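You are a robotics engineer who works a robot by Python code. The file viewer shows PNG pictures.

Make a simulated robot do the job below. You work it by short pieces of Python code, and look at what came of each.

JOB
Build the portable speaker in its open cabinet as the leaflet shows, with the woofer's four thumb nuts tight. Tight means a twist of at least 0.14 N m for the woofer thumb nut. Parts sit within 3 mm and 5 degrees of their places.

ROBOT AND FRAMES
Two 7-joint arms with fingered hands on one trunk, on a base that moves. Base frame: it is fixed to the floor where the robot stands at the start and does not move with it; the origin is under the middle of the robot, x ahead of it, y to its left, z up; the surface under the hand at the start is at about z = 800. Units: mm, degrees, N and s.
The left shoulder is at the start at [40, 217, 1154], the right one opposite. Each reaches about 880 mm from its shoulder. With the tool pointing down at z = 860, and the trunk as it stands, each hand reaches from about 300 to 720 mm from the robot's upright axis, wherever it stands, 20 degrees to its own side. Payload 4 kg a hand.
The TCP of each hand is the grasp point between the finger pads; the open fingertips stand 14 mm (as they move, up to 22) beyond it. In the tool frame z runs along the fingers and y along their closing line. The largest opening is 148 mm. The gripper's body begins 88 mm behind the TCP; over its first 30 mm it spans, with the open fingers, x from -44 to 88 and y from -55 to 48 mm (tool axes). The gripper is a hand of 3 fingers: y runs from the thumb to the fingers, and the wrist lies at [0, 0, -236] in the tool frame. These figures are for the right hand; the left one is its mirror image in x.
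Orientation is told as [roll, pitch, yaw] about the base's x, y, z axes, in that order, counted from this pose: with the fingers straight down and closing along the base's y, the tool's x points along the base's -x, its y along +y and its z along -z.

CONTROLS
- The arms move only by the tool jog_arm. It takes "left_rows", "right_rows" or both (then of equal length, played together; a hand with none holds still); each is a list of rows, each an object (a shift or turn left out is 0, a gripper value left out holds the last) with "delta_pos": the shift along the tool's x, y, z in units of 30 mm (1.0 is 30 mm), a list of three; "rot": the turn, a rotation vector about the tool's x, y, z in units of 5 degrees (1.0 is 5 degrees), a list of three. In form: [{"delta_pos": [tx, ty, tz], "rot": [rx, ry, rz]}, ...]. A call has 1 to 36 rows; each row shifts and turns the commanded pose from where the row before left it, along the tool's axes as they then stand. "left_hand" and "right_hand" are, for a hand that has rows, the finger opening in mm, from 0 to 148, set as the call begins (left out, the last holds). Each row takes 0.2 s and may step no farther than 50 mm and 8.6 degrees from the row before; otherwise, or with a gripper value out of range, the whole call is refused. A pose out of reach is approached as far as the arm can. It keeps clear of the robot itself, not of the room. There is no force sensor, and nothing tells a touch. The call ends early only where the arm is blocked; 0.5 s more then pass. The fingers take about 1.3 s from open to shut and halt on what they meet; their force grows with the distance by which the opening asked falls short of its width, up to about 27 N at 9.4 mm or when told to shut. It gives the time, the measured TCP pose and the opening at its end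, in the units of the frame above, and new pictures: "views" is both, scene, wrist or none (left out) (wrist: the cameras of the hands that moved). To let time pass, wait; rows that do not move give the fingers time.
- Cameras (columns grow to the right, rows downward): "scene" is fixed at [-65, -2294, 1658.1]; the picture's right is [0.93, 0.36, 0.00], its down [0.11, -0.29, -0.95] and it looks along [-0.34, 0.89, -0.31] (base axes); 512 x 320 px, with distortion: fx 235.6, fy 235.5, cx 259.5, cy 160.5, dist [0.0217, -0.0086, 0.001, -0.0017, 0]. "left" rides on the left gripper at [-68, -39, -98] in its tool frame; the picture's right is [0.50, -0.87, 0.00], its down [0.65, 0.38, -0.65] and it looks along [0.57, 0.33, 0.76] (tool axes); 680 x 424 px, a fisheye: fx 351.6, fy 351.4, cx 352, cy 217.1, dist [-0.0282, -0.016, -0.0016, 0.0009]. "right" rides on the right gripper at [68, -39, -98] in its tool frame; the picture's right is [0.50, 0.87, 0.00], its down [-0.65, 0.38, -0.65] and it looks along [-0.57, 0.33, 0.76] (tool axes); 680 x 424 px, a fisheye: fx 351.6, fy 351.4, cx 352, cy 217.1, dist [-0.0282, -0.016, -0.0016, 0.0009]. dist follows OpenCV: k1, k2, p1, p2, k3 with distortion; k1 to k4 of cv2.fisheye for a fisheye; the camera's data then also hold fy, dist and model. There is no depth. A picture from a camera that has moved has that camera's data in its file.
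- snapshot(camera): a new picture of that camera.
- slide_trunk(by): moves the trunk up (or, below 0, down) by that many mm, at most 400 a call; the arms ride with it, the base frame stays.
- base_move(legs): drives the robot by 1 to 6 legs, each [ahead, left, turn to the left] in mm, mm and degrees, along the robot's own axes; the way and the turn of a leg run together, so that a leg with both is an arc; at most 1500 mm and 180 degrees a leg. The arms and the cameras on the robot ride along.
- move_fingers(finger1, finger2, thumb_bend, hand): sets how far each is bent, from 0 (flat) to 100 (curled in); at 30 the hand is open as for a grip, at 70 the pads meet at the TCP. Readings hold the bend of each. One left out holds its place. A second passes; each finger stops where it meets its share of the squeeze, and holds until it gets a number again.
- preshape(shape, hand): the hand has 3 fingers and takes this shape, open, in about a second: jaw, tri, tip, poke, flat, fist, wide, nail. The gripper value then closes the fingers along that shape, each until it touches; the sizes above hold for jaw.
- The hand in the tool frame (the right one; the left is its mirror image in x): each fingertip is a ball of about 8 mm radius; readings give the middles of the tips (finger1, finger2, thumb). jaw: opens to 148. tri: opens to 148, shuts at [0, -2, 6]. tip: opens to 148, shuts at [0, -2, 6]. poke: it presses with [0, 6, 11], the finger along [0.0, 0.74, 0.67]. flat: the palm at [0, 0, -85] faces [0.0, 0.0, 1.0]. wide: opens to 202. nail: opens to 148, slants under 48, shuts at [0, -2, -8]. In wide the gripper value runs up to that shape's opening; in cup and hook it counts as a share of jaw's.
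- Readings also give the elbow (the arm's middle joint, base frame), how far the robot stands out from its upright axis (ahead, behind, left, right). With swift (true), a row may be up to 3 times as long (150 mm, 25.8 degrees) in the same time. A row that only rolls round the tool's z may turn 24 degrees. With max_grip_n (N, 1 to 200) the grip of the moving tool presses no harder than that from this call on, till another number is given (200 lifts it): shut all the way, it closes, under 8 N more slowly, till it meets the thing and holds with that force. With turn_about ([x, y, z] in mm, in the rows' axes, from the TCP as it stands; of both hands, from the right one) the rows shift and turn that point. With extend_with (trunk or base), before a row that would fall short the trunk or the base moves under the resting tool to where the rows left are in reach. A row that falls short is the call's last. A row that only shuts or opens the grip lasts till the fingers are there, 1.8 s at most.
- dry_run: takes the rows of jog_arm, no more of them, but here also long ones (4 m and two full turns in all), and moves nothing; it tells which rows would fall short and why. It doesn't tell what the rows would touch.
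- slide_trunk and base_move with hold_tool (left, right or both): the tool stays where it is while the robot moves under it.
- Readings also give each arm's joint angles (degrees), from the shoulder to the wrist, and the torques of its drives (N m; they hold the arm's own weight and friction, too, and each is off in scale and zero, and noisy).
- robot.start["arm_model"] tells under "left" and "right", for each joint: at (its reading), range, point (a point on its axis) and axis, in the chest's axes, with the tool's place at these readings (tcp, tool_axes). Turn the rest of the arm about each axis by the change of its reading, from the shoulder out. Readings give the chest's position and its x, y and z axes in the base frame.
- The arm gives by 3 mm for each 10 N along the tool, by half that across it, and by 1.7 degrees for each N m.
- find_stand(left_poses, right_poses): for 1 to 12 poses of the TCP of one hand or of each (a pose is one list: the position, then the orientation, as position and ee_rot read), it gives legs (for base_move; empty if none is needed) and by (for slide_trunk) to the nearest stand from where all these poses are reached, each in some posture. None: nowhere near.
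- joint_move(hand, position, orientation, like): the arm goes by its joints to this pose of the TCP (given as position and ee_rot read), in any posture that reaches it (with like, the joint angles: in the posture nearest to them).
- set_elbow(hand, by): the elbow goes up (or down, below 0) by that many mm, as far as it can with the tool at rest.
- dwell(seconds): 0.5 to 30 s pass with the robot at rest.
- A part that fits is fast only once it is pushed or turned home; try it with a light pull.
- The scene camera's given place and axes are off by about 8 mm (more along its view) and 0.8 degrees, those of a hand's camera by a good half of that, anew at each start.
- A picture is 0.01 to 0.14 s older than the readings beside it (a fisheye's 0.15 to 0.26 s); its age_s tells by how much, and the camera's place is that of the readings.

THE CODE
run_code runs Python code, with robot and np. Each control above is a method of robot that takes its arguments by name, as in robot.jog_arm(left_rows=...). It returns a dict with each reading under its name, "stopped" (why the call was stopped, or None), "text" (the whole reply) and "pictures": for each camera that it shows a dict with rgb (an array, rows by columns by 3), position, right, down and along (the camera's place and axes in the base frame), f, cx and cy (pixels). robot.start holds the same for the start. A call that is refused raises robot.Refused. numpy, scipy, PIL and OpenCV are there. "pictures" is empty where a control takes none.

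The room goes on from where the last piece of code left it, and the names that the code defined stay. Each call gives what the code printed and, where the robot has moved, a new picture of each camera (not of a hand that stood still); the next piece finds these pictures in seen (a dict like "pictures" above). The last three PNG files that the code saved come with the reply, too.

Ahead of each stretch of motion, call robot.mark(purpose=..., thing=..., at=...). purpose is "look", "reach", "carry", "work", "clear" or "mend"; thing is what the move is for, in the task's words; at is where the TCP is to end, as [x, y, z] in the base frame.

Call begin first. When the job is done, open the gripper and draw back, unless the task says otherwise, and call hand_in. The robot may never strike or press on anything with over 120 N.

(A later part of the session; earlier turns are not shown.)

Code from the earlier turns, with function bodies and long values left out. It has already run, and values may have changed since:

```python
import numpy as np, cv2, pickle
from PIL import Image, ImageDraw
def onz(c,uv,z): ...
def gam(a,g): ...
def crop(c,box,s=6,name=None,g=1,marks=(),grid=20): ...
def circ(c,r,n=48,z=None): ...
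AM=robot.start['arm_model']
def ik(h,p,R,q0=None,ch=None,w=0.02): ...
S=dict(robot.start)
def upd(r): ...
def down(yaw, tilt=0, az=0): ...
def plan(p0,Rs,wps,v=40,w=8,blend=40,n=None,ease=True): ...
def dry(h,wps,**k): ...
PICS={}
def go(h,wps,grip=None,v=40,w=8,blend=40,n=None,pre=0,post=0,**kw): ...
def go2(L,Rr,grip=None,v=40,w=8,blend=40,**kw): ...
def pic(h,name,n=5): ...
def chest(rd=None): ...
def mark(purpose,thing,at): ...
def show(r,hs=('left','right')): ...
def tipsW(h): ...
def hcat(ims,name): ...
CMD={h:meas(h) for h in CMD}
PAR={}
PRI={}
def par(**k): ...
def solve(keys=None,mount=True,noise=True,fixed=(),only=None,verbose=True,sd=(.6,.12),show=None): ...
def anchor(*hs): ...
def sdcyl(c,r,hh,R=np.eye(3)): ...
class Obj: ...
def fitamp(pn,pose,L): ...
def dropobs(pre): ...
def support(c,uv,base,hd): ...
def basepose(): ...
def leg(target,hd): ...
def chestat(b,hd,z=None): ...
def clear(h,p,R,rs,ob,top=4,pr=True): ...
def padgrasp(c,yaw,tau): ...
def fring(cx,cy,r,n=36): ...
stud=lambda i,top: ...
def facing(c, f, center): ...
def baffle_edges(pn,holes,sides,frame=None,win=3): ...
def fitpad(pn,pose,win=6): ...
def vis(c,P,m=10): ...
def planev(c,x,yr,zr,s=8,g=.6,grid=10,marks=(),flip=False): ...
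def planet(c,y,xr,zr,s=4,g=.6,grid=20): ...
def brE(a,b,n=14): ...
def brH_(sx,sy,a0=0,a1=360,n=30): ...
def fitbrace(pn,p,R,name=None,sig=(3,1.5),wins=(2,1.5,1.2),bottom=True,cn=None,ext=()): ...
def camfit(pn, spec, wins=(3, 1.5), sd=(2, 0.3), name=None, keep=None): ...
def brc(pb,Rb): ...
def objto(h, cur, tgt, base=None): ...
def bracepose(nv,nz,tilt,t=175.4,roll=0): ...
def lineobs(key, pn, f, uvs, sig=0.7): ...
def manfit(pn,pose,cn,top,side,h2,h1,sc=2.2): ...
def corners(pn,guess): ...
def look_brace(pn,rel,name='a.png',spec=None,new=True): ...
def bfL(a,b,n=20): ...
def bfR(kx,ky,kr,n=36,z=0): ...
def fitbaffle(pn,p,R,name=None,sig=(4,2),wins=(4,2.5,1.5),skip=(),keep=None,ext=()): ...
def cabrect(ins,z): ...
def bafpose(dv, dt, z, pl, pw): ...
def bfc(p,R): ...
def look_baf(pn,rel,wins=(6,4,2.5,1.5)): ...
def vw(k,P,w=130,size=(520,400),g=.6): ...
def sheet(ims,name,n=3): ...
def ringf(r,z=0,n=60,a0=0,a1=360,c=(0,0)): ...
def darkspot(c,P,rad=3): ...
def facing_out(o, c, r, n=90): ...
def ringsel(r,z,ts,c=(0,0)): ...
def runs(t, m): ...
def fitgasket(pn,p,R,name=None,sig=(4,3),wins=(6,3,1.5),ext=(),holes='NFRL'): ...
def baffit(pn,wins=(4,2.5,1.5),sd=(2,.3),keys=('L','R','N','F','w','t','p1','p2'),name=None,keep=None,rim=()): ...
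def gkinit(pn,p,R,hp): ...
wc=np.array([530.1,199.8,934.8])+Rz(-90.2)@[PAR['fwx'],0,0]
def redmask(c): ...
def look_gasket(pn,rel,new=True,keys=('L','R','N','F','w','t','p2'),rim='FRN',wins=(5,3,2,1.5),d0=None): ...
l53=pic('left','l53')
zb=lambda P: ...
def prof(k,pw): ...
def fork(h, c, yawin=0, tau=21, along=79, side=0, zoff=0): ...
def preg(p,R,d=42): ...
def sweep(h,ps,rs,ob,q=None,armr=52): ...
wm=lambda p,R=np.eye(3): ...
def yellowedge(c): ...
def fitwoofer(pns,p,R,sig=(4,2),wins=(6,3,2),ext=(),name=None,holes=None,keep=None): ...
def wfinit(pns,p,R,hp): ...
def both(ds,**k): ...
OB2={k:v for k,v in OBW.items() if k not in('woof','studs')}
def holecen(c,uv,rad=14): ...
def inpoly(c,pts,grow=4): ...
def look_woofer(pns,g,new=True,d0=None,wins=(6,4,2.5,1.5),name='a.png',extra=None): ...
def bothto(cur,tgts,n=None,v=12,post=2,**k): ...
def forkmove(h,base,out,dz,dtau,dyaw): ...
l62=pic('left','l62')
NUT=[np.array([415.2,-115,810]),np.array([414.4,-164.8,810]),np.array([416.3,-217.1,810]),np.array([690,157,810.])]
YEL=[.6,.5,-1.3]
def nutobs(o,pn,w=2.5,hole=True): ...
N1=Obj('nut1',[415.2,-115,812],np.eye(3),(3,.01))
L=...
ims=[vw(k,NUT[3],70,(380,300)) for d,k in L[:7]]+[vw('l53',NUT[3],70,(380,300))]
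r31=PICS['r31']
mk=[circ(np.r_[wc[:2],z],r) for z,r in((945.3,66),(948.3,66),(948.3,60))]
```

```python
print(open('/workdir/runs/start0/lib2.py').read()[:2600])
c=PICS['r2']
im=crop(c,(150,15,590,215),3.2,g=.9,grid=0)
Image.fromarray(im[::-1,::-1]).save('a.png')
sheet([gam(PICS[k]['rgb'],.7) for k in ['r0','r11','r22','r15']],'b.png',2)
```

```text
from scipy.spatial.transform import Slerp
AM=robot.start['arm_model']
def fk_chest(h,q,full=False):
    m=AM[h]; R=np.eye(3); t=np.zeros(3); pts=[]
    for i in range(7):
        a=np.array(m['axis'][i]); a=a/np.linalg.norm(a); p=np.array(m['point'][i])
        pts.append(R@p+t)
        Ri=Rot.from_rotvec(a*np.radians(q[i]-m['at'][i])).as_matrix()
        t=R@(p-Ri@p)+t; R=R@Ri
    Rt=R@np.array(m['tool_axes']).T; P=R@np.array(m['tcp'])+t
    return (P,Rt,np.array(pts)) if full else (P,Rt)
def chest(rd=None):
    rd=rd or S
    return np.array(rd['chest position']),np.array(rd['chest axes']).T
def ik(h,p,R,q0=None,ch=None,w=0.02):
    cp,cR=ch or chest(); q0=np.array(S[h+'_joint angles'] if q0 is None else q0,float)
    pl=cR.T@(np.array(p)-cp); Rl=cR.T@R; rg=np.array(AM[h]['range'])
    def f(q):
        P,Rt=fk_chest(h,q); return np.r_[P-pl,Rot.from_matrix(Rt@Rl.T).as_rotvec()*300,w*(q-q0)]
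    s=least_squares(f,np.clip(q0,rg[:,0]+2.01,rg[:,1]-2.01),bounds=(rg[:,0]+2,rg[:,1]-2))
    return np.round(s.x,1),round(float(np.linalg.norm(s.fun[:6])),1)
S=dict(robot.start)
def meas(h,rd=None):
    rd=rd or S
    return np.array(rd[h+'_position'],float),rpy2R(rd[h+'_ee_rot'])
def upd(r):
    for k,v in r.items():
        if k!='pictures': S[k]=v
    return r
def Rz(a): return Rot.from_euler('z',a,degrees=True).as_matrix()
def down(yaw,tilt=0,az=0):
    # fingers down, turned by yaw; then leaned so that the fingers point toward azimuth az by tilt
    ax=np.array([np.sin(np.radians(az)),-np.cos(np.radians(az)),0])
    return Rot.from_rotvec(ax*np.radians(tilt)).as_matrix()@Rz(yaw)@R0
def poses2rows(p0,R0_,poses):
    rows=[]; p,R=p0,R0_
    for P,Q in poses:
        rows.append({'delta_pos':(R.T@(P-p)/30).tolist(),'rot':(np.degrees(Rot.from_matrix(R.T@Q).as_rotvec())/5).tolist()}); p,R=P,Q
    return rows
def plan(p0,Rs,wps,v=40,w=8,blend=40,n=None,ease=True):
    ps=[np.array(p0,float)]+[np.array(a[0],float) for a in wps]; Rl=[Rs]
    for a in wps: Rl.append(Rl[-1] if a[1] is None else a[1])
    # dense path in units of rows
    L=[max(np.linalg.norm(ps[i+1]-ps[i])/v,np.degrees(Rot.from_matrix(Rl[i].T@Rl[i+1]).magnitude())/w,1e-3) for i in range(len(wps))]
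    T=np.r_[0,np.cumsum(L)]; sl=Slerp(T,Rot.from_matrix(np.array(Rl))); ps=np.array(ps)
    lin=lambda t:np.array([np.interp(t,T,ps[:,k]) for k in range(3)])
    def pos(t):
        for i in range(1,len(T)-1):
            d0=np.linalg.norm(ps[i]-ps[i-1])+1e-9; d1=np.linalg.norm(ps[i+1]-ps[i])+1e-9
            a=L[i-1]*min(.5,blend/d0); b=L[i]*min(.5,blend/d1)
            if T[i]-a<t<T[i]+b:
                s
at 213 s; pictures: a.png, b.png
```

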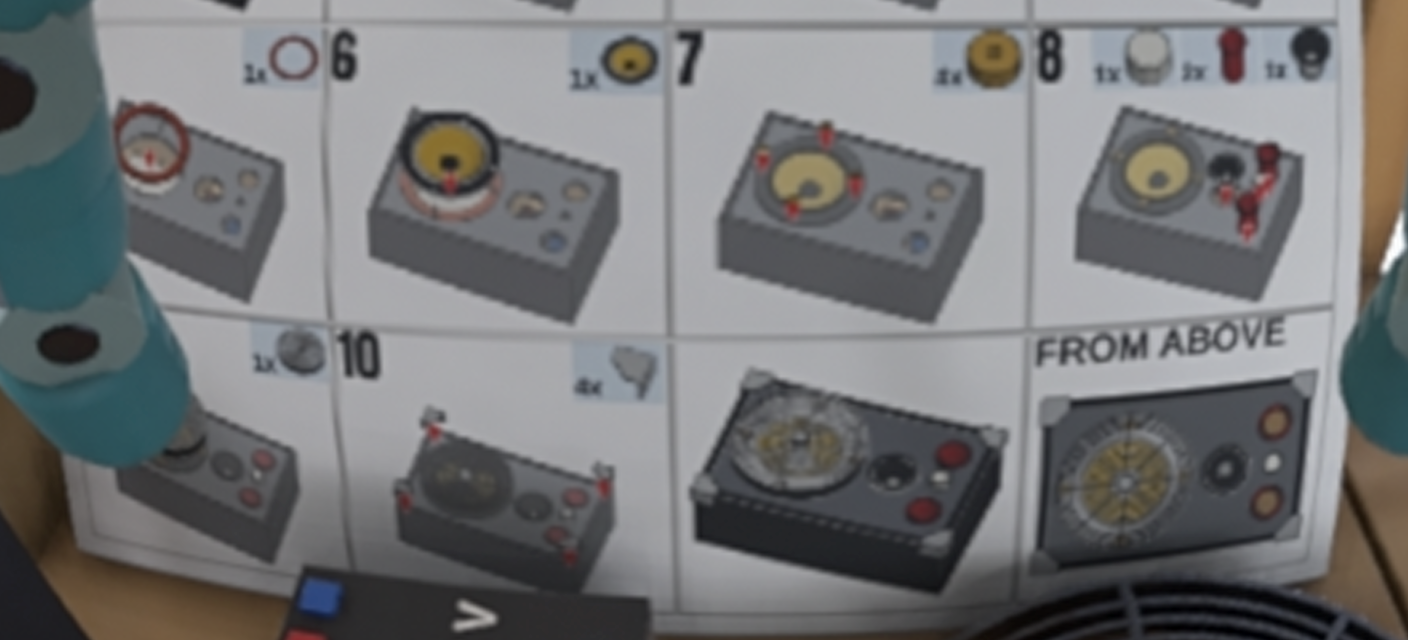

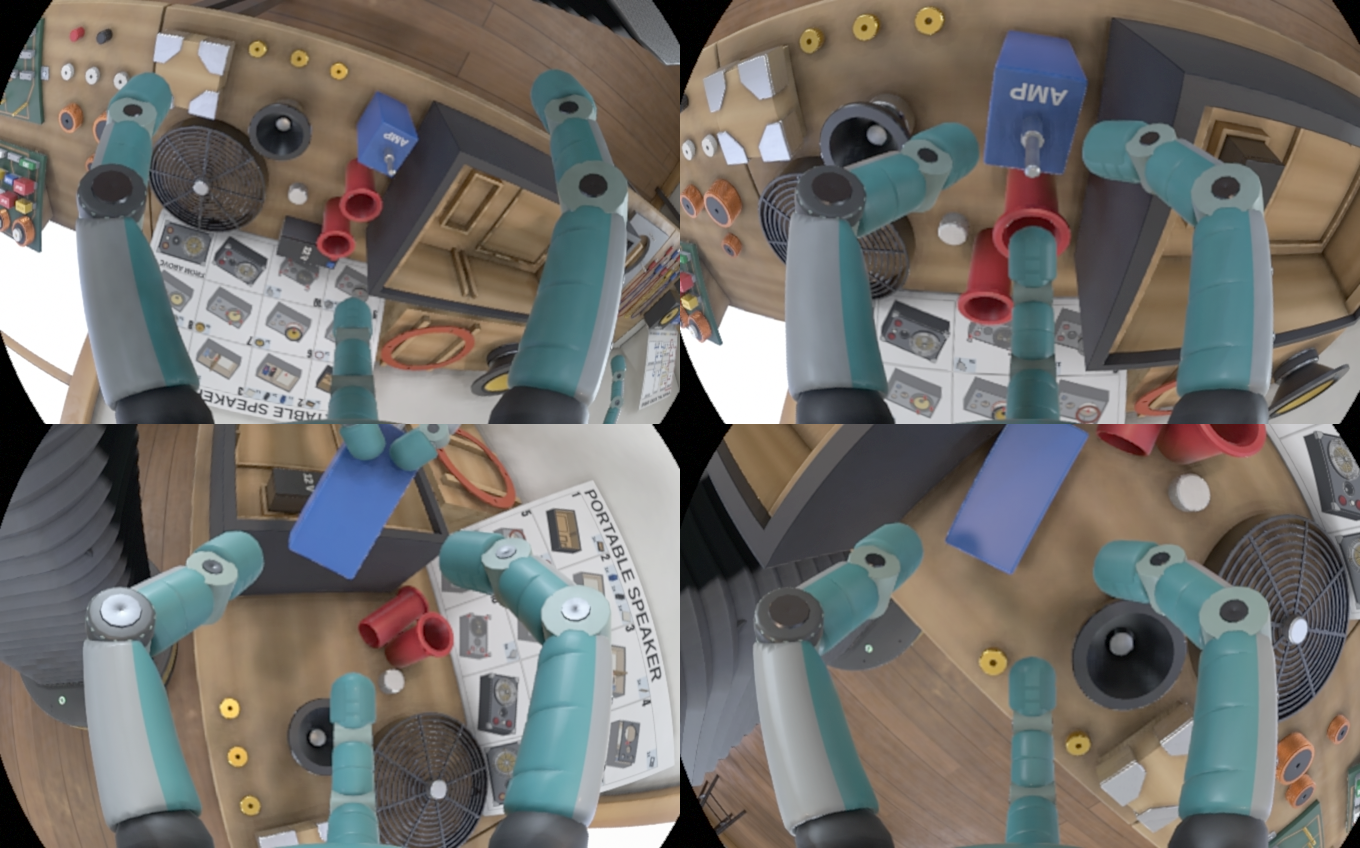

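```python
n4=np.array([690.7,157.3,808])
ks=[k for k,c in PICS.items() if 'tcp' in c and vis(c,n4)]
print(ks)
ims=[]
for k in ['l40','l41','l46','l47','r24','r25','l0','l1','r3']:
    im=vw(k,n4,160,(460,400)); cv2.putText(im,k,(5,15),0,.5,(0,255,0),1); ims.append(im)
sheet(ims,'a.png',3)
print(AM['right']['range'])
```

```text
['r0', 'r1', 'r2', 'r3', 'r4', 'r5', 'r6', 'r7', 'r8', 'r9', 'r10', 'r11', 'r19', 'r20', 'r21', 'r22', 'l11', 'l32', 'l33', 'l34', 'l40', 'l41', 'l42', 'l43', 'l44', 'l45', 'l46', 'l47', 'l48', 'l49', 'l50', 'l51', 'l52', 'r23', 'l55', 'l56', 'r31']
[[-66.0, 170.0], [-23.0, 147.0], [-147.0, 147.0], [2.0, 144.0], [-164.0, 164.0], [-164.0, 164.0], [-172.0, 172.0]]
at 213 s; pictures: a.png
```

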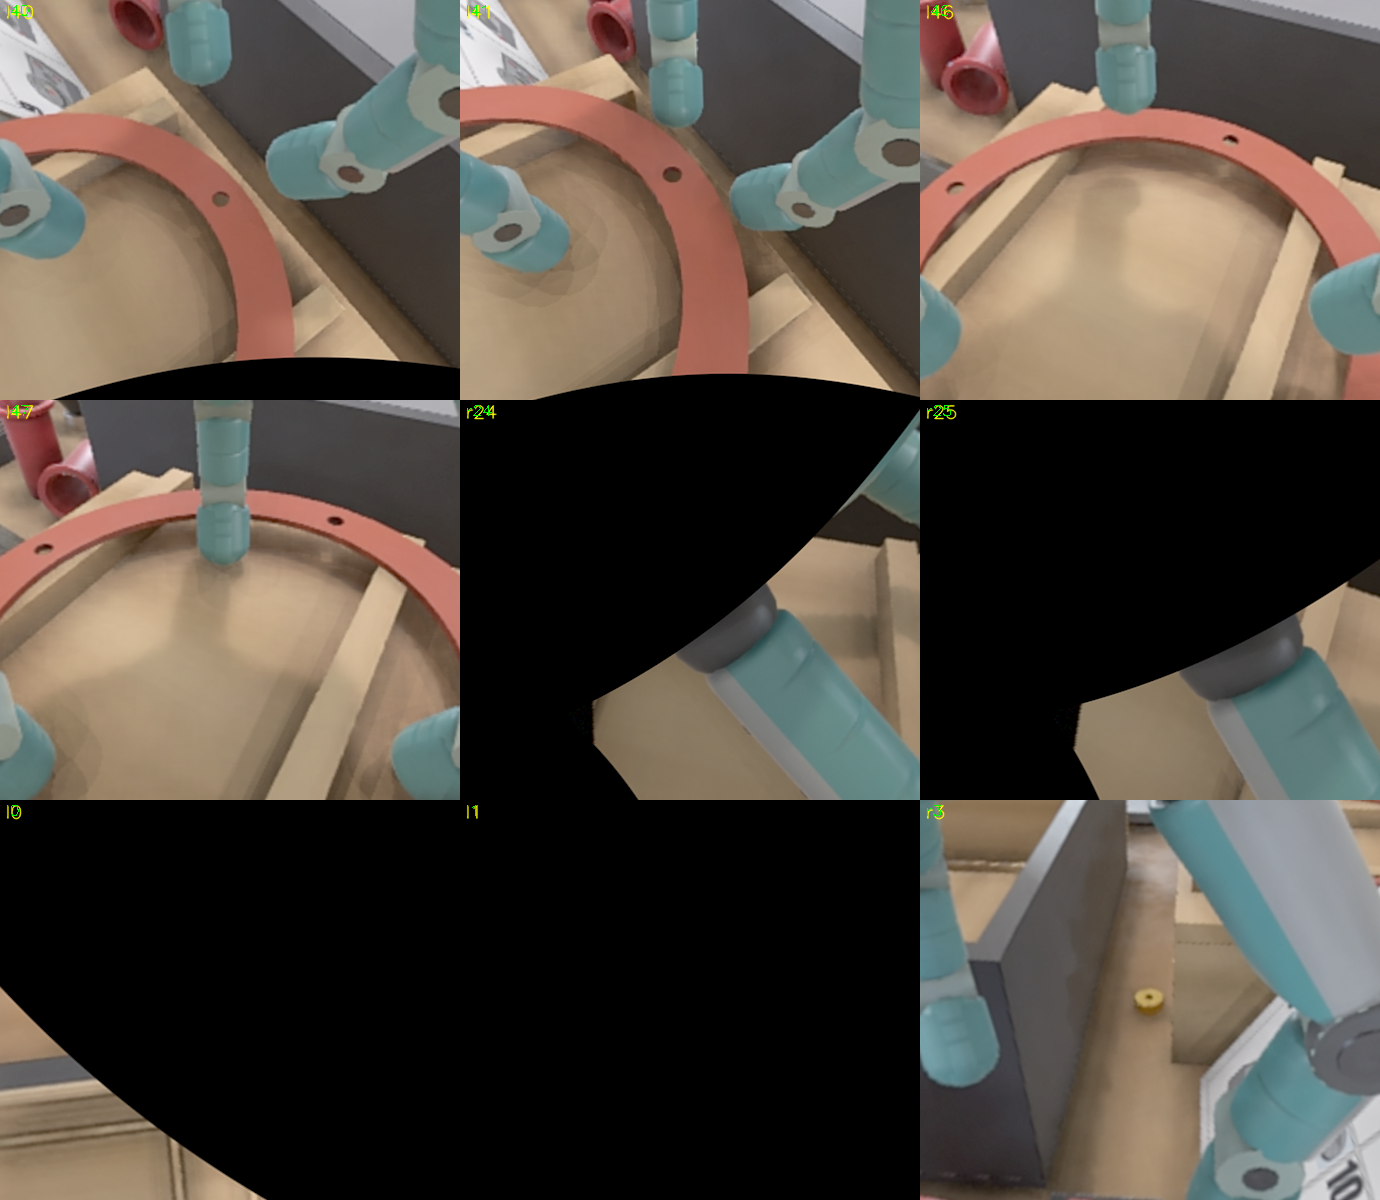

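```python
ims=[]
for k in ['r3','r4','l11','l32','l34','r0']:
    im=vw(k,n4+[20,0,30],150,(690,560)); cv2.putText(im,k,(5,15),0,.5,(0,255,0),1); ims.append(im)
sheet(ims[:4],'a.png',2)
sheet([gam(PICS[k]['rgb'],.7) for k in ['r3','r4','l11','l32']],'b.png',2)
Image.fromarray(cv2.resize(gam(PICS['s2']['rgb'],.8),None,fx=2.6,fy=2.6,interpolation=cv2.INTER_CUBIC)).save('c.png')
```

```text
at 213 s; pictures: a.png, b.png, c.png
```

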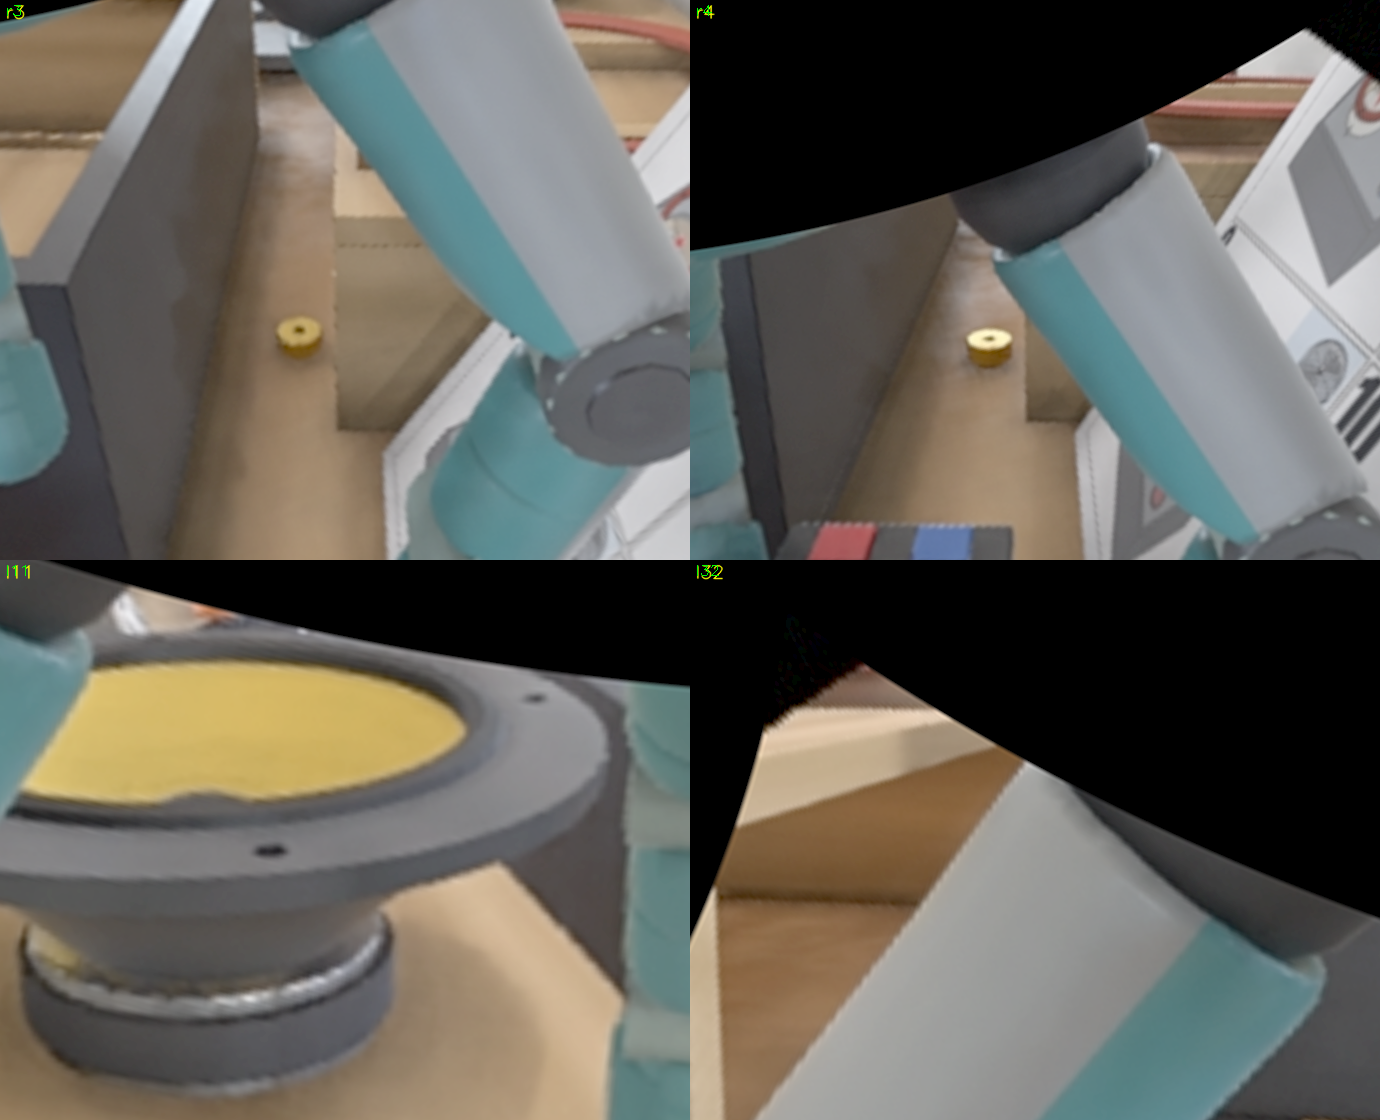

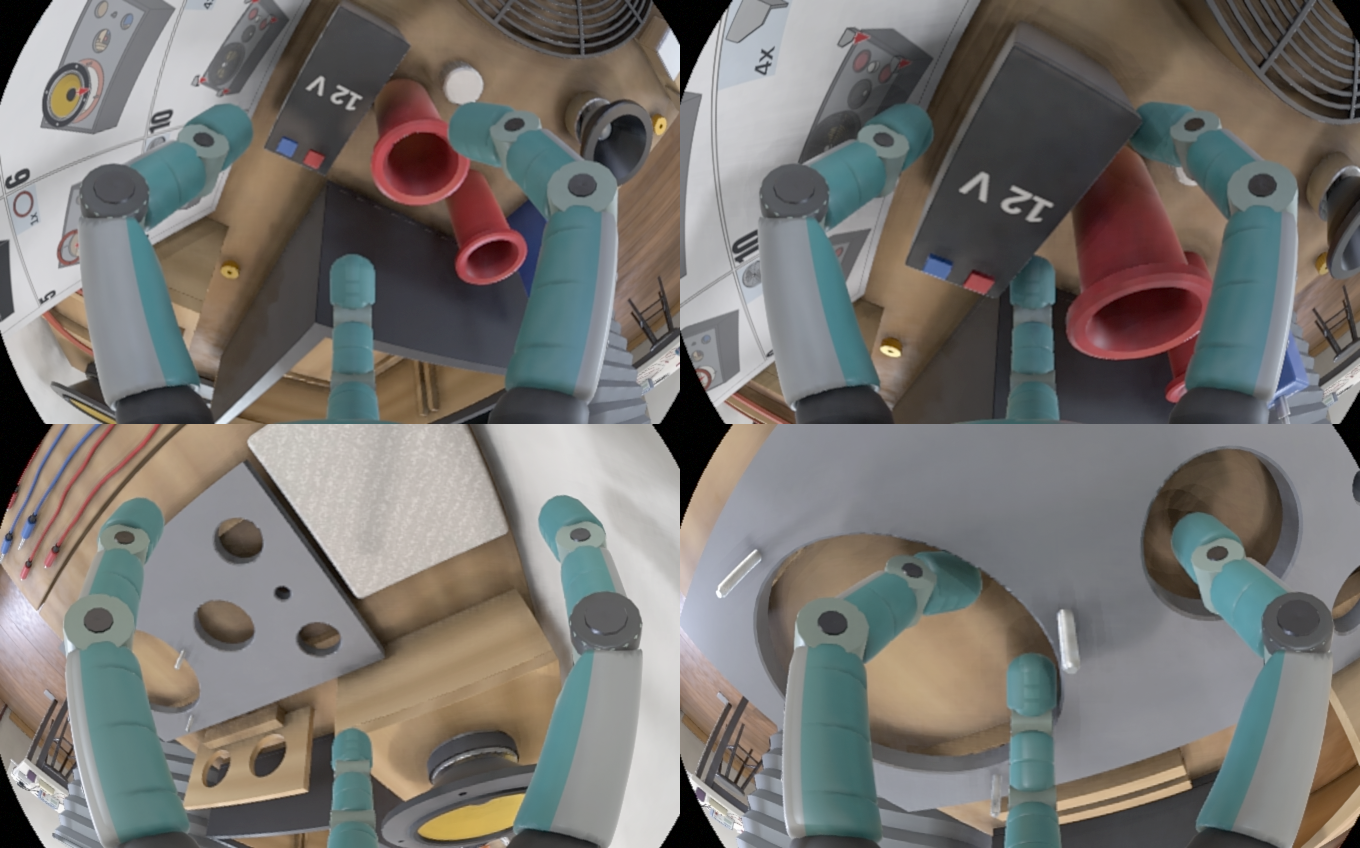

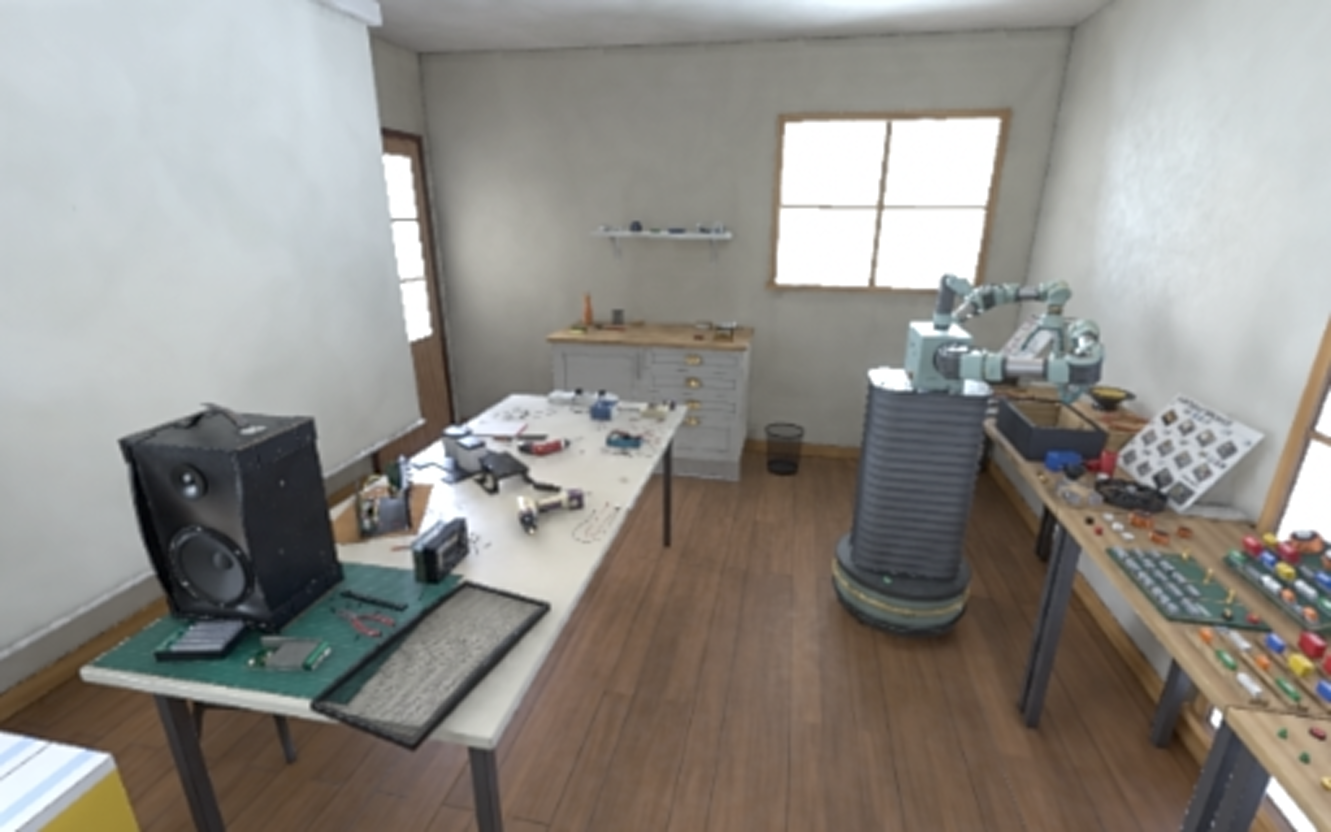

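```python
print(basepose(), chest()[0])
print({k:(S[k]) for k in S if k not in('text',)})
targets={'n1':(415.4,-114.7,815),'n3':(416.3,-217.1,815),'N':(449.5,275,960),'F':(611,274.5,960),'R':(530,194,960),'L':(530.6,355.7,960),'n4':(695,40,815),'grille':(625,-255,845),'caps':(465,-300,835),'c1':(410,11,945),'c2':(411,389,945),'c3':(650,388,945),'p2':(637,-77,880),'knob':(530,64,955)}
for b in [(115.7,379.2),(77,201),(40,230),(90,260)]:
    ch=chestat(b,0); print(b)
    for k,p in targets.items():
        q,e=ik('right',p,down(130),q0=[20,40,-20,100,0,30,0],ch=ch); print('   ',k,q.round(0),e)
```

```text
...,
        [190, 198, 199],
        [191, 199, 200],
        [192, 200, 200]],

       [[196, 206, 213],
        [195, 206, 213],
        [195, 206, 213],
        ...,
        [189, 199, 199],
        [190, 199, 199],
        [192, 200, 200]],

       [[194, 205, 210],
        [194, 204, 210],
        [195, 205, 211],
        ...,
        [190, 199, 199],
        [190, 199, 199],
        [191, 199, 198]],

       ...,

       [[209, 232, 248],
        [220, 242, 254],
        [235, 253, 255],
        ...,
        [165, 143, 111],
        [176, 155, 123],
        [185, 164, 133]],

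       [[230, 248, 255],
        [238, 255, 255],
        [241, 255, 255],
        ...,
        [160, 139, 105],
        [169, 147, 113],
        [179, 158, 124]],

       [[242, 255, 255],
        [241, 254, 255],
        [243, 255, 255],
        ...,
        [157, 135, 101],
        [163, 141, 107],
        [171, 150, 115]]], shape=(320, 512, 3), dtype=uint8)}, 'right': {'position': array([ 311.2,  -93.9, 1217.8]), 'right': array([-5.003e-01,  8.658e-01, -3.000e-04]), 'down': array([0.6556, 0.379 , 0.6531]), 'along': array([ 0.5656,  0.3266, -0.7572]), 'f': 351.6, 'cx': 352.0, 'cy': 217.1, 'fy': 351.4, 'dist': array([-0.0282, -0.016 , -0.0016,  0.0009]), 'model': 'fisheye', 'age_s': 0.171, 'rgb': array([[[0, 0, 0],
        [0, 0, 1],
        [0, 0, 0],
        ...,
        [0, 1, 0],
        [0, 0, 0],
        [0, 0, 0]],

       [[1, 2, 2],
        [0, 0, 1],
        [0, 0, 0],
        ...,
        [0, 0, 0],
        [0, 1, 0],
        [0, 1, 0]],

       [[0, 0, 0],
        [0, 0, 0],
        [2, 1, 1],
        ...,
        [0, 1, 0],
        [0, 0, 0],
        [0, 0, 0]],

       ...,

       [[0, 0, 0],
        [0, 0, 0],
        [0, 0, 0],
        ...,
        [0, 0, 0],
        [0, 0, 1],
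        [1, 1, 1]],

       [[0, 0, 0],
        [1, 1, 2],
        [0, 0, 0],
        ...,
        [0, 1, 0],
        [1, 2, 1],
        [1, 1, 1]],

       [[0, 0, 0],
        [0, 0, 1],
        [1, 0, 1],
        ...,
        [1, 1, 1],
        [0, 1, 1],
        [1, 1, 1]]], shape=(424, 680, 3), dtype=uint8)}, 'left': {'position': array([ 579.3,  264.6, 1210.6]), 'right': array([-0.4994, -0.8664,  0.0014]), 'down': array([-0.6547,  0.3786,  0.6542]), 'along': array([-0.5673,  0.3258, -0.7563]), 'f': 351.6, 'cx': 352.0, 'cy': 217.1, 'fy': 351.4, 'dist': array([-0.0282, -0.016 , -0.0016,  0.0009]), 'model': 'fisheye', 'age_s': 0.225, 'rgb': array([[[0, 0, 0],
        [2, 1, 1],
        [0, 0, 0],
        ...,
        [0, 0, 0],
        [0, 0, 0],
        [1, 1, 0]],

       [[0, 0, 1],
        [0, 0, 0],
        [0, 0, 0],
        ...,
        [0, 0, 0],
        [1, 1, 0],
        [2, 2, 1]],

       [[0, 0, 0],
        [0, 0, 0],
        [0, 0, 0],
        ...,
        [0, 0, 0],
        [1, 1, 0],
        [0, 0, 0]],

       ...,

       [[0, 0, 0],
        [0, 0, 0],
        [0, 0, 1],
        ...,
        [0, 0, 0],
        [0, 0, 0],
        [0, 0, 0]],

       [[0, 0, 1],
        [0, 0, 0],
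        [0, 0, 1],
        ...,
        [0, 0, 0],
        [0, 0, 0],
        [0, 1, 0]],

       [[0, 1, 1],
        [0, 0, 0],
        [0, 0, 1],
        ...,
        [1, 0, 0],
        [1, 1, 0],
        [0, 0, 0]]], shape=(424, 680, 3), dtype=uint8)}}, 'arm_model': {'left': {'at': [123.5, 45.21, -107.16, 86.63, -109.62, 122.09, -92.52], 'range': [[-66.0, 170.0], [-23.0, 147.0], [-147.0, 147.0], [2.0, 144.0], [-164.0, 164.0], [-164.0, 164.0], [-172.0, 172.0]], 'point': [[34.8, 145.3, 1.1], [34.8, 215.4, 1.2], [99.0, 293.1, 44.2], [270.6, 454.2, 148.4], [354.5, 420.7, 173.6], [498.3, 301.6, 202.6], [498.7, 301.7, 147.6]], 'axis': [[0.0, -1.0, -0.001], [-0.5557, -0.0008, 0.8314], [-0.5857, -0.7093, -0.3922], [0.3569, 0.2088, -0.9105], [-0.7609, 0.6304, -0.1537], [-0.0423, 0.8645, 0.5009], [-0.0083, -0.0012, 1.0]], 'slides': [False, False, False, False, False, False, False], 'tcp': [500.2, 301.9, -33.1], 'tool_axes': [[-1.0, -0.0001, -0.0083], [-0.0001, 1.0, 0.0012], [0.0083, 0.0012, -1.0]]}, 'right': {'at': [108.64, 21.15, -73.26, 110.29, -113.57, 132.47, 136.4], 'range': [[-66.0, 170.0], [-23.0, 147.0], [-147.0, 147.0], [2.0, 144.0], [-164.0, 164.0], [-164.0, 164.0], [-172.0, 172.0]], 'point': [[34.8, -147.5, 0.8], [34.8, -217.7, 0.8], [131.5, -257.3, 33.8], [364.1, -322.7, 122.6], [383.7, -238.0, 157.9], [367.3, -56.2, 206.4], [367.7, -56.2, 151.4]], 'axis': [[0.0, -1.0, -0.001], [0.3239, 0.0009, -0.9461], [0.8824, -0.3611, 0.3017], [-0.4085, -0.2694, 0.8721], [-0.0869, 0.9626, 0.2567], [-0.6232, 0.5978, -0.5043], [0.0077, 0.0012, -1.0]], 'slides': [False, False, False, False, False, False, False], 'tcp': [369.1, -55.9, -29.3], 'tool_axes': [[-1.0, 0.0, -0.0077], [0.0, 1.0, 0.0012], [0.0077, 0.0012, -1.0]]}}, "right joints allow a turn about the tool's z of": [290.0,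 -80.0], "left joints allow a turn about the tool's z of": [140.0, -260.0]}
(115.7, 379.2)
    n1 [-32. 121. -20. 118. -94.  35. -20.] 0.0
    n3 [-29. 117. -26.  98. -71.  40. -57.] 0.0
    N [ 104.   31.  -96.  134. -111.   99.   31.] 0.0
    F [ 111.   24. -113.   98.  -98.   88.    2.] 0.0
    R [ 104.   43. -100.  121. -113.  102.    4.] 0.0
    L [ 112.   16. -109.  110.  -99.   85.   24.] 0.0
    n4 [  92.   41. -114.   71. -104.   81.  -35.] 0.0
    grille [  88.   56. -109.   36. -101.   92.  -90.] 0.1
    caps [  40.   84.  -49.   71. -120.   96.  -84.] 0.1
    c1 [-17. 137. -10. 138. -86.  44.  -7.] 0.0
    c2 [ 108.    8. -101.  128. -106.   87.   52.] 0.0
    c3 [ 110.    4. -119.   77.  -86.   83.   -1.] 0.0
    p2 [  92.   60. -100.   79. -117.   98.  -51.] 0.0
    knob [  95.   62.  -89.  118. -124.  115.  -22.] 0.0
(77, 201)
    n1 [  58.   68.  -74.  131. -141.  106.  -12.] 0.0
    n3 [  39.   80.  -54.  122. -135.   99.  -30.] 0.0
    N [ 116.   -1. -110.  105.  -90.   77.   35.] 0.0
    F [ 110.   -6. -119.   66.  -82.   86.   -4.] 0.0
    R [ 113.   11. -113.  100.  -93.   82.   16.] 0.0
    L [ 114.  -15. -116.   72.  -79.   82.   12.] 0.0
    n4 [  93.   16. -122.   60.  -92.   77.  -24.] 0.0
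    grille [  91.   54. -106.   69. -110.   90.  -52.] 0.0
    caps [-45. 133. -10. 102. -61.  34. -44.] 0.0
    c1 [  96.   48.  -90.  138. -120.  109.   16.] 0.0
    c2 [ 120.  -21. -113.   90.  -77.   71.   36.] 0.0
    c3 [  93.  -21.  -90.   36. -122.  107.  -17.] 31.2
    p2 [ 100.   40. -114.   83. -106.   87.  -25.] 0.0
    knob [ 108.   33. -107.  110. -106.   93.    6.] 0.0
(40, 230)
    n1 [  61.   68.  -75.  122. -137.  103.  -19.] 0.0
    n3 [-50. 142. -12. 111. -57.  19. -31.] 0.0
    N [ 114.    4. -112.  102.  -91.   79.   27.] 0.0
    F [ 108.   -5. -120.   58.  -83.   89.  -13.] 0.0
    R [ 112.   14. -115.   94.  -93.   84.    7.] 0.0
    L [ 112.  -12. -118.   68.  -80.   84.    5.] 0.0
    n4 [  90.   13. -122.   41.  -89.   82.  -40.] 0.0
    grille [  92.   46. -114.   49.  -99.   88.  -65.] 0.0
    caps [  61.   76.  -68.   90. -128.  101.  -58.] 0.0
    c1 [  96.   52.  -92.  131. -120.  109.    4.] 0.0
    c2 [ 117.  -16. -114.   90.  -80.   73.   32.] 0.0
    c3 [  93.  -21.  -90.   27. -122.  106.  -26.] 34.8
    p2 [ 100.   36. -118.   69.  -99.   86.  -36.] 0.0
    knob [ 108.   34. -110.  102. -105.   93.   -3.] 0.0
(90, 260)
    n1 [  43.   77.  -59.  129. -138.  102.  -22.] 0.0
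    n3 [  22.   86.  -39.  116. -128.   91.  -38.] 0.0
    N [ 112.   10. -106.  116.  -99.   83.   37.] 0.0
    F [ 112.    4. -118.   80.  -86.   84.    1.] 0.0
    R [ 110.   22. -109.  109. -101.   88.   16.] 0.0
    L [ 115.   -5. -115.   87.  -84.   78.   19.] 0.0
    n4 [  94.   25. -120.   66.  -96.   77.  -25.] 0.0
    grille [  89.   57. -104.   63. -111.   91.  -62.] 0.0
    caps [-42. 125. -12.  94. -62.  42. -56.] 0.0
    c1 [  89.   60.  -82.  141. -124.  117.    2.] 0.0
    c2 [ 118.  -12. -110.  104.  -86.   71.   45.] 0.0
    c3 [ 104.  -19. -121.   40.  -82.   94.  -16.] 0.0
    p2 [  98.   47. -110.   84. -110.   91.  -32.] 0.0
    knob [ 104.   43. -102.  115. -112.  101.   -1.] 0.0
at 213 s; pictures: none, as the robot has not moved
```

```python
anchor('left','right')
pl,Rl=CMD['left']; pr,Rr_=CMD['right']
wl=[(pl+[0,25,35],Rl),(np.array([530,700,1045]),Rl)]
wr=[(pr+[0,-10,40],Rr_),(np.array([490,100,1020]),down(215,30,90)),(np.array([451,34,1005]),down(275))]
dry('left',wl); dry('right',wr)
ps=plan(*CMD['right'],wr)
OB2['woof']=sdcyl([530.4,274.8,940],92,8)
print(sweep('right',ps,(25,25,25),OB2))
print(sweep('left',plan(*CMD['left'],wl),(25,25,25),OB2))
print(S['right_fingertips'],S['right_bend'])
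```

```text
11 rows: every row is in reach
left fingertips at the last pose, as now bent (base frame): [[427.0, 784.0, 1031.0], [385.0, 773.0, 1029.0], [411.0, 762.0, 1063.0]]
18 rows: every row is in reach
right fingertips at the last pose, as now bent (base frame): [[446.0, 133.0, 1000.0], [458.0, 91.0, 1000.0], [415.0, 103.0, 1000.0]]
right ikerr 0 [(18.5, 'cab', 'f20'), (21.2, 'woof', 'f20'), (25.8, 'shaft', 'palm'), (28.1, 'gask', 'f20'), (30.7, 'stR', 'f10')] q end [ 129.6   71.9 -117.5  130.6 -110.2  110.4 -164.8]
[[  93.5   76.9 -108.1  113.4  -43.1   52.6  -97.7]
 [  95.3   77.6 -107.6  113.5  -44.2   54.6  -96.4]
 [  99.5   76.8 -107.5  113.2  -51.5   60.2  -96.2]
 [ 103.3   76.5 -107.3  113.3  -58.    66.2  -97.5]
 [ 106.8   76.5 -107.2  113.8  -64.2   72.2 -100. ]
 [ 109.7   76.1 -107.2  114.7  -70.    77.  -102.6]
 [ 112.4   75.5 -107.4  116.1  -75.5   81.1 -105.1]
 [ 115.    75.  -107.7  117.9  -80.8   84.9 -107.8]
 [ 117.    74.3 -108.2  118.9  -84.6   88.8 -112.9]
 [ 118.4   73.4 -109.   118.9  -87.1   92.9 -120.3]
 [ 119.9   72.7 -109.9  119.3  -89.9   96.6 -127.5]
 [ 121.4   72.2 -111.   120.2  -93.    99.8 -134.3]
 [ 123.    71.9 -112.2  121.5  -96.1  102.6 -140.9]
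 [ 124.5   71.6 -113.4  123.2  -99.4  104.9 -147. ]
 [ 126.1   71.4 -114.7  125.2 -102.7  106.9 -152.9]
 [ 127.8   71.5 -116.   127.6 -106.2  108.7 -158.7]
 [ 129.    71.8 -117.   129.6 -108.9  109.9 -162.8]
 [ 129.6   71.9 -117.5  130.6 -110.2  110.4 -164.8]]
left ikerr 0 [(18.3, 'cab', 'f20'), (29.0, 'woof', 'f20'), (34.4, 'gask', 'f20'), (35.4, 'stL', 'th0'), (124.2, 'stN', 'f20')] q end [  48.4   79.5  -41.1   97.5  -63.3   90.4 -100.4]
[[  54.3   48.6  -58.2  126.  -101.6   52.7  -35.8]
 [  55.5   50.8  -56.3  126.4  -98.    54.1  -37.6]
 [  54.9   55.5  -53.1  125.7  -90.8   56.1  -44.3]
 [  53.1   60.5  -49.7  123.8  -83.3   58.7  -53.1]
 [  51.3   64.9  -46.8  121.2  -77.    61.9  -61.5]
 [  49.7   69.   -44.4  118.   -71.6   65.9  -69.8]
 [  48.5   72.5  -42.7  114.   -67.4   70.6  -77.9]
 [  47.8   75.6  -41.7  109.4  -64.5   76.1  -85.6]
 [  47.7   77.9  -41.2  104.1  -63.    82.4  -92.8]
 [  48.1   79.1  -41.1   99.7  -63.    87.7  -98. ]
 [  48.4   79.5  -41.1   97.5  -63.3   90.4 -100.4]]
[[22.2, 11.6, 6.2], [-21.6, 13.9, 6.1], [-0.3, -24.8, 6.8]] [61.0, 61.0, 60.0]
at 213 s; pictures: scene
```

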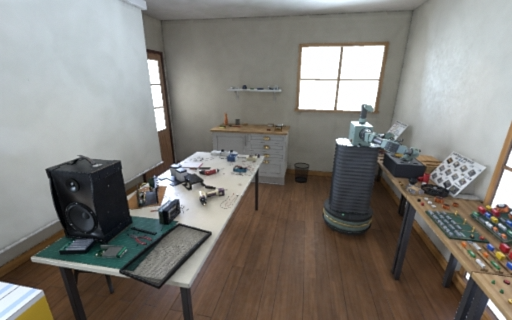

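```python
mark('clear','woofer',(451,34,1005))
wr=[(pr+[0,-10,40],Rr_),(np.array([490,100,1020]),down(200,30,90)),(np.array([451,34,1005]),down(245))]
r=go2(wl,wr)
mark('reach','woofer thumb nut',(415,-115,1005))
print(leg([80,230],0))
r=upd(robot.base_move(legs=[leg([80,230],0)])); anchor('left','right'); show(r); print(basepose())
```

```text
left [ 531.1  697.4 1043. ] [-63.2  -1.1   5.8] err [ 1.1 -2.6 -2. ] [-0.2 -0.  -0.1] w 34.0 bend [61.0, 60.0, 61.0] tips [[-21.0, 11.9, 6.5], [22.2, 12.4, 5.8], [0.0, -25.4, 6.0]] 
  q [51.0, 80.4, -44.1, 98.8, -61.8, 88.8, -99.9] tq [9.68, 10.76, 8.11, 1.28, 0.7, 0.0, 0.21]
right [ 452.7   34.5 1005.2] [   0.2   -0.2 -114.8] err [1.7 0.5 0.2] [-0.3 -0.1  0.2] w 35.2 bend [61.0, 61.0, 60.0] tips [[22.2, 11.6, 6.2], [-21.6, 13.9, 6.1], [-0.3, -24.8, 6.8]] 
  q [131.8, 72.1, -118.9, 130.8, -109.8, 110.7, -135.3] tq [6.14, -6.92, 5.24, -1.11, -0.12, -0.04, -0.09]
clock 217.1 chest [ 118.5  377.1 1150.5]
[-36.15120586697001, -149.11115047573162, -0.3000000000000007]
left [ 496.5  543.8 1043.6] [-63.3  -1.    5.4] err [0. 0. 0.] [0. 0. 0.] w 34.0 bend [61.0, 60.0, 61.0] tips [[-21.0, 11.9, 6.5], [22.2, 12.4, 5.8], [0.0, -25.4, 6.0]] 
  q [51.0, 80.4, -44.1, 98.8, -61.8, 88.8, -99.9] tq [9.9, 10.95, 8.14, 1.31, 0.65, 0.04, 0.19]
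right [ 412.9 -118.8 1006.6] [   0.2   -0.3 -115.3] err [0. 0. 0.] [0. 0. 0.] w 35.2 bend [61.0, 61.0, 60.0] tips [[22.2, 11.6, 6.2], [-21.6, 13.9, 6.1], [-0.3, -24.8, 6.8]] 
  q [131.8, 72.2, -118.9, 130.8, -109.9, 110.8, -135.4] tq [6.01, -7.8, 5.9, -0.76, -0.01, -0.03, 0.09]
clock 219.3 chest [  82.   227.9 1150. ]
(array([ 79.55417043, 226.30197517]), -0.29999999999999893)
at 219 s; pictures: scene, right, left
```

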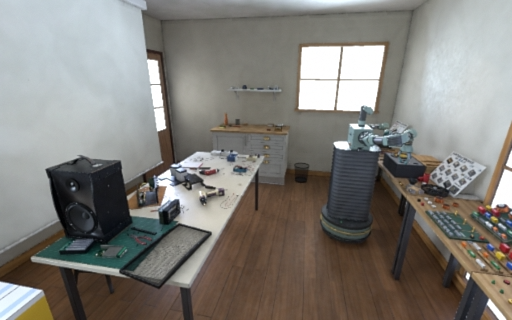

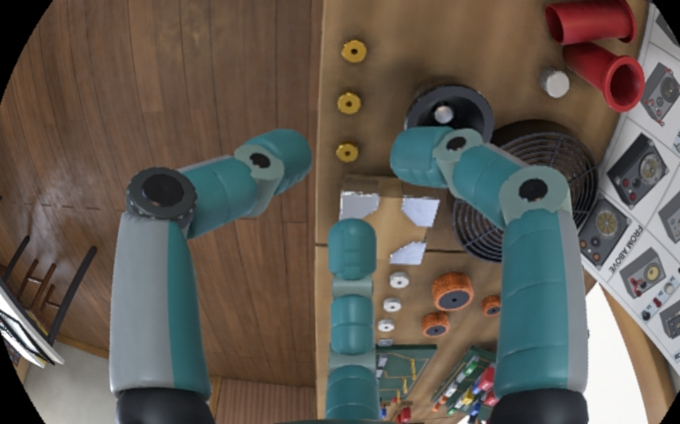

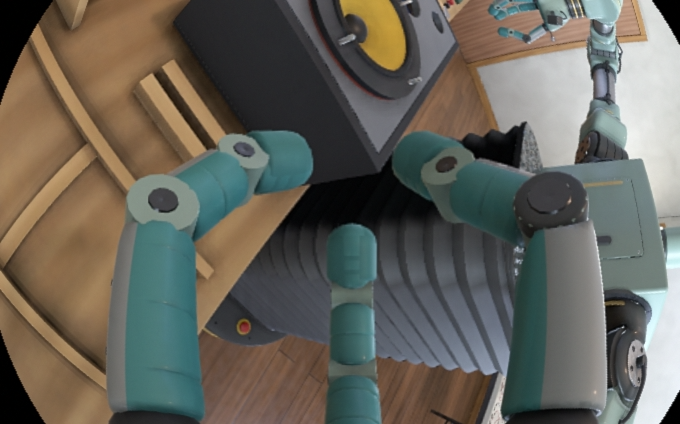

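```python
c=pic('right','r32'); cl=pic('left','l63')
nuts=[np.array([415.4,-114.7,812]),np.array([414.4,-164.8,812]),np.array([416.3,-217.1,812])]
a=crop(c,(320,30,480,280),4,g=.8,marks=[circ(n,9.7) for n in nuts]+[circ(n,2.4) for n in nuts])
b=crop(c,(480,0,680,250),4,g=.8)
hcat([a,b],'a.png')
print({k:PAR[k] for k in('nR','nH','nh')},PRI['nR'],PRI['nH'])
import dis
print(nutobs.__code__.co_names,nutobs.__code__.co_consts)
```

```text
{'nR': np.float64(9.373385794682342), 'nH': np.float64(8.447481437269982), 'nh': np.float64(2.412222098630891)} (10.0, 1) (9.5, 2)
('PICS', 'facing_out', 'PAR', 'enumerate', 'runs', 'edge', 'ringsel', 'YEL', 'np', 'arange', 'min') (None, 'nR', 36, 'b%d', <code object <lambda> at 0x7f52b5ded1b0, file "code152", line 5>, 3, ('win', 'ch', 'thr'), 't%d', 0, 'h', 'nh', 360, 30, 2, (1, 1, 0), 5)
at 219 s; pictures: a.png
```

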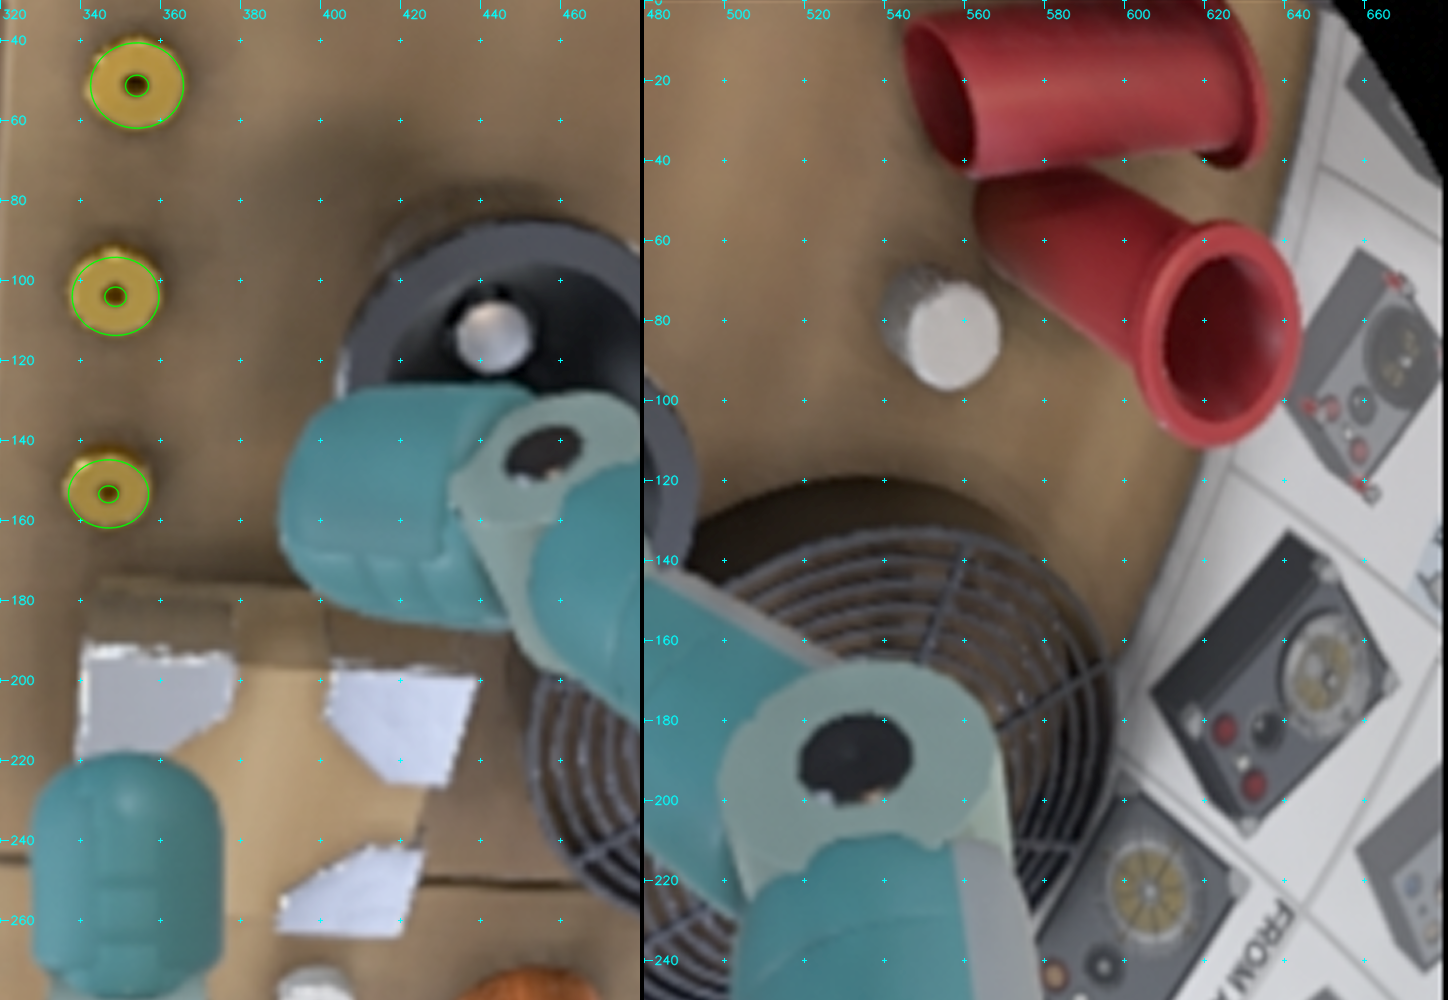

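```python
mark('reach','woofer thumb nut',(415.4,-114.7,803))
r=upd(robot.preshape(shape='nail',hand='right')); show(r,('right',))
anchor('right')
r=go('right',[(np.array([415.4,-114.7,828]),down(245))],grip=30,v=32,post=2,max_grip_n=5)
c=pic('right','r33')
print(r['text'][:1500])
crop(c,(230,60,480,300),4,name='a.png',g=.8,marks=[circ(nuts[0],9.7),circ(nuts[0],2.4)]+[p for p in tipsW('right')]);
```

```text
right [ 412.5 -119.2 1006.5] [   0.2   -0.2 -115.3] err [-0.4 -0.3 -0.1] [ 0.1 -0.  -0. ] w 137.9 bend [31.0, 31.0, 32.0] tips [[69.4, 40.3, 5.3], [-69.5, 39.4, 6.1], [0.1, -80.9, 7.2]] 
  q [131.8, 72.2, -118.9, 130.9, -109.9, 110.8, -135.3] tq [6.09, -7.28, 5.91, -0.72, -0.08, -0.16, -0.12]
clock 220.2 chest [  81.8  227.4 1150. ]
right [ 417.2 -116.9  826. ] [-2.000e-01 -1.000e-01 -1.149e+02] err [ 1.8 -2.2 -2. ] [-0.   0.2  0.1] w 30.6 bend [67.0, 67.0, 55.0] tips [[20.7, 10.9, -8.0], [-19.7, 11.0, -8.0], [0.6, -23.6, -7.7]] 
  q [102.5, 70.7, -124.6, 130.4, -125.8, 82.9, -118.7] tq [7.47, -2.05, 5.57, 1.44, -0.1, -0.1, -0.08]
clock 223.0 chest [  81.9  227.5 1150. ]
clock: 223.0
left_position: [398.7, 618.6, 1043.9]
left_ee_rot: [-63.3, -1.0, 15.0]
left_grip_width: 34.0
left_shape: wide
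left_bend: [61.0, 60.0, 61.0]
left_fingertips: [[-21.0, 11.9, 6.5], [22.2, 12.4, 5.8], [0.0, -25.4, 6.0]]
left_joint angles: [50.9, 80.5, -44.1, 98.9, -61.7, 88.7, -99.9]
left_joint torques: [9.76, 10.18, 8.1, 1.4, 0.57, 0.08, 0.19]
left_elbow: [61.3, 818.6, 1116.2]
right_position: [430.9, -45.7, 826.0]
right_ee_rot: [-0.2, -0.1, -105.3]
right_grip_width: 30.6
right_shape: nail
right_bend: [67.0, 67.0, 55.0]
right_fingertips: [[20.7, 10.9, -8.0], [-19.7, 11.0, -8.0], [0.6, -23.6, -7.7]]
right_joint angles: [102.5, 70.7, -124.6, 130.4, -125.8, 82.9, -118.7]
right_joint torques: [7.47, -2.05, 5.57, 1.44, -0.1, -0.1, -0.08]
right_elbow: [314.0, -279.6, 1164.7]
right joints allow a turn about the tool's z of: [300.0, -60.0]
trunk travel left (down, up): [-321.0, 185.0]
robot x, y, heading: [40.7, 236.4, 9.3]
stands out: [500.0, 276.0, 638.0, 627.0]
chest position: [42.8, 238.0, 1150.0]
chest axes: [[0.9869, 0.1614, -0.0031], [-0.1614, 0.9869, -0.0004], [0.003, 0.0009, 1.0]]
at 223 s; pictures: scene, right, a.png
```

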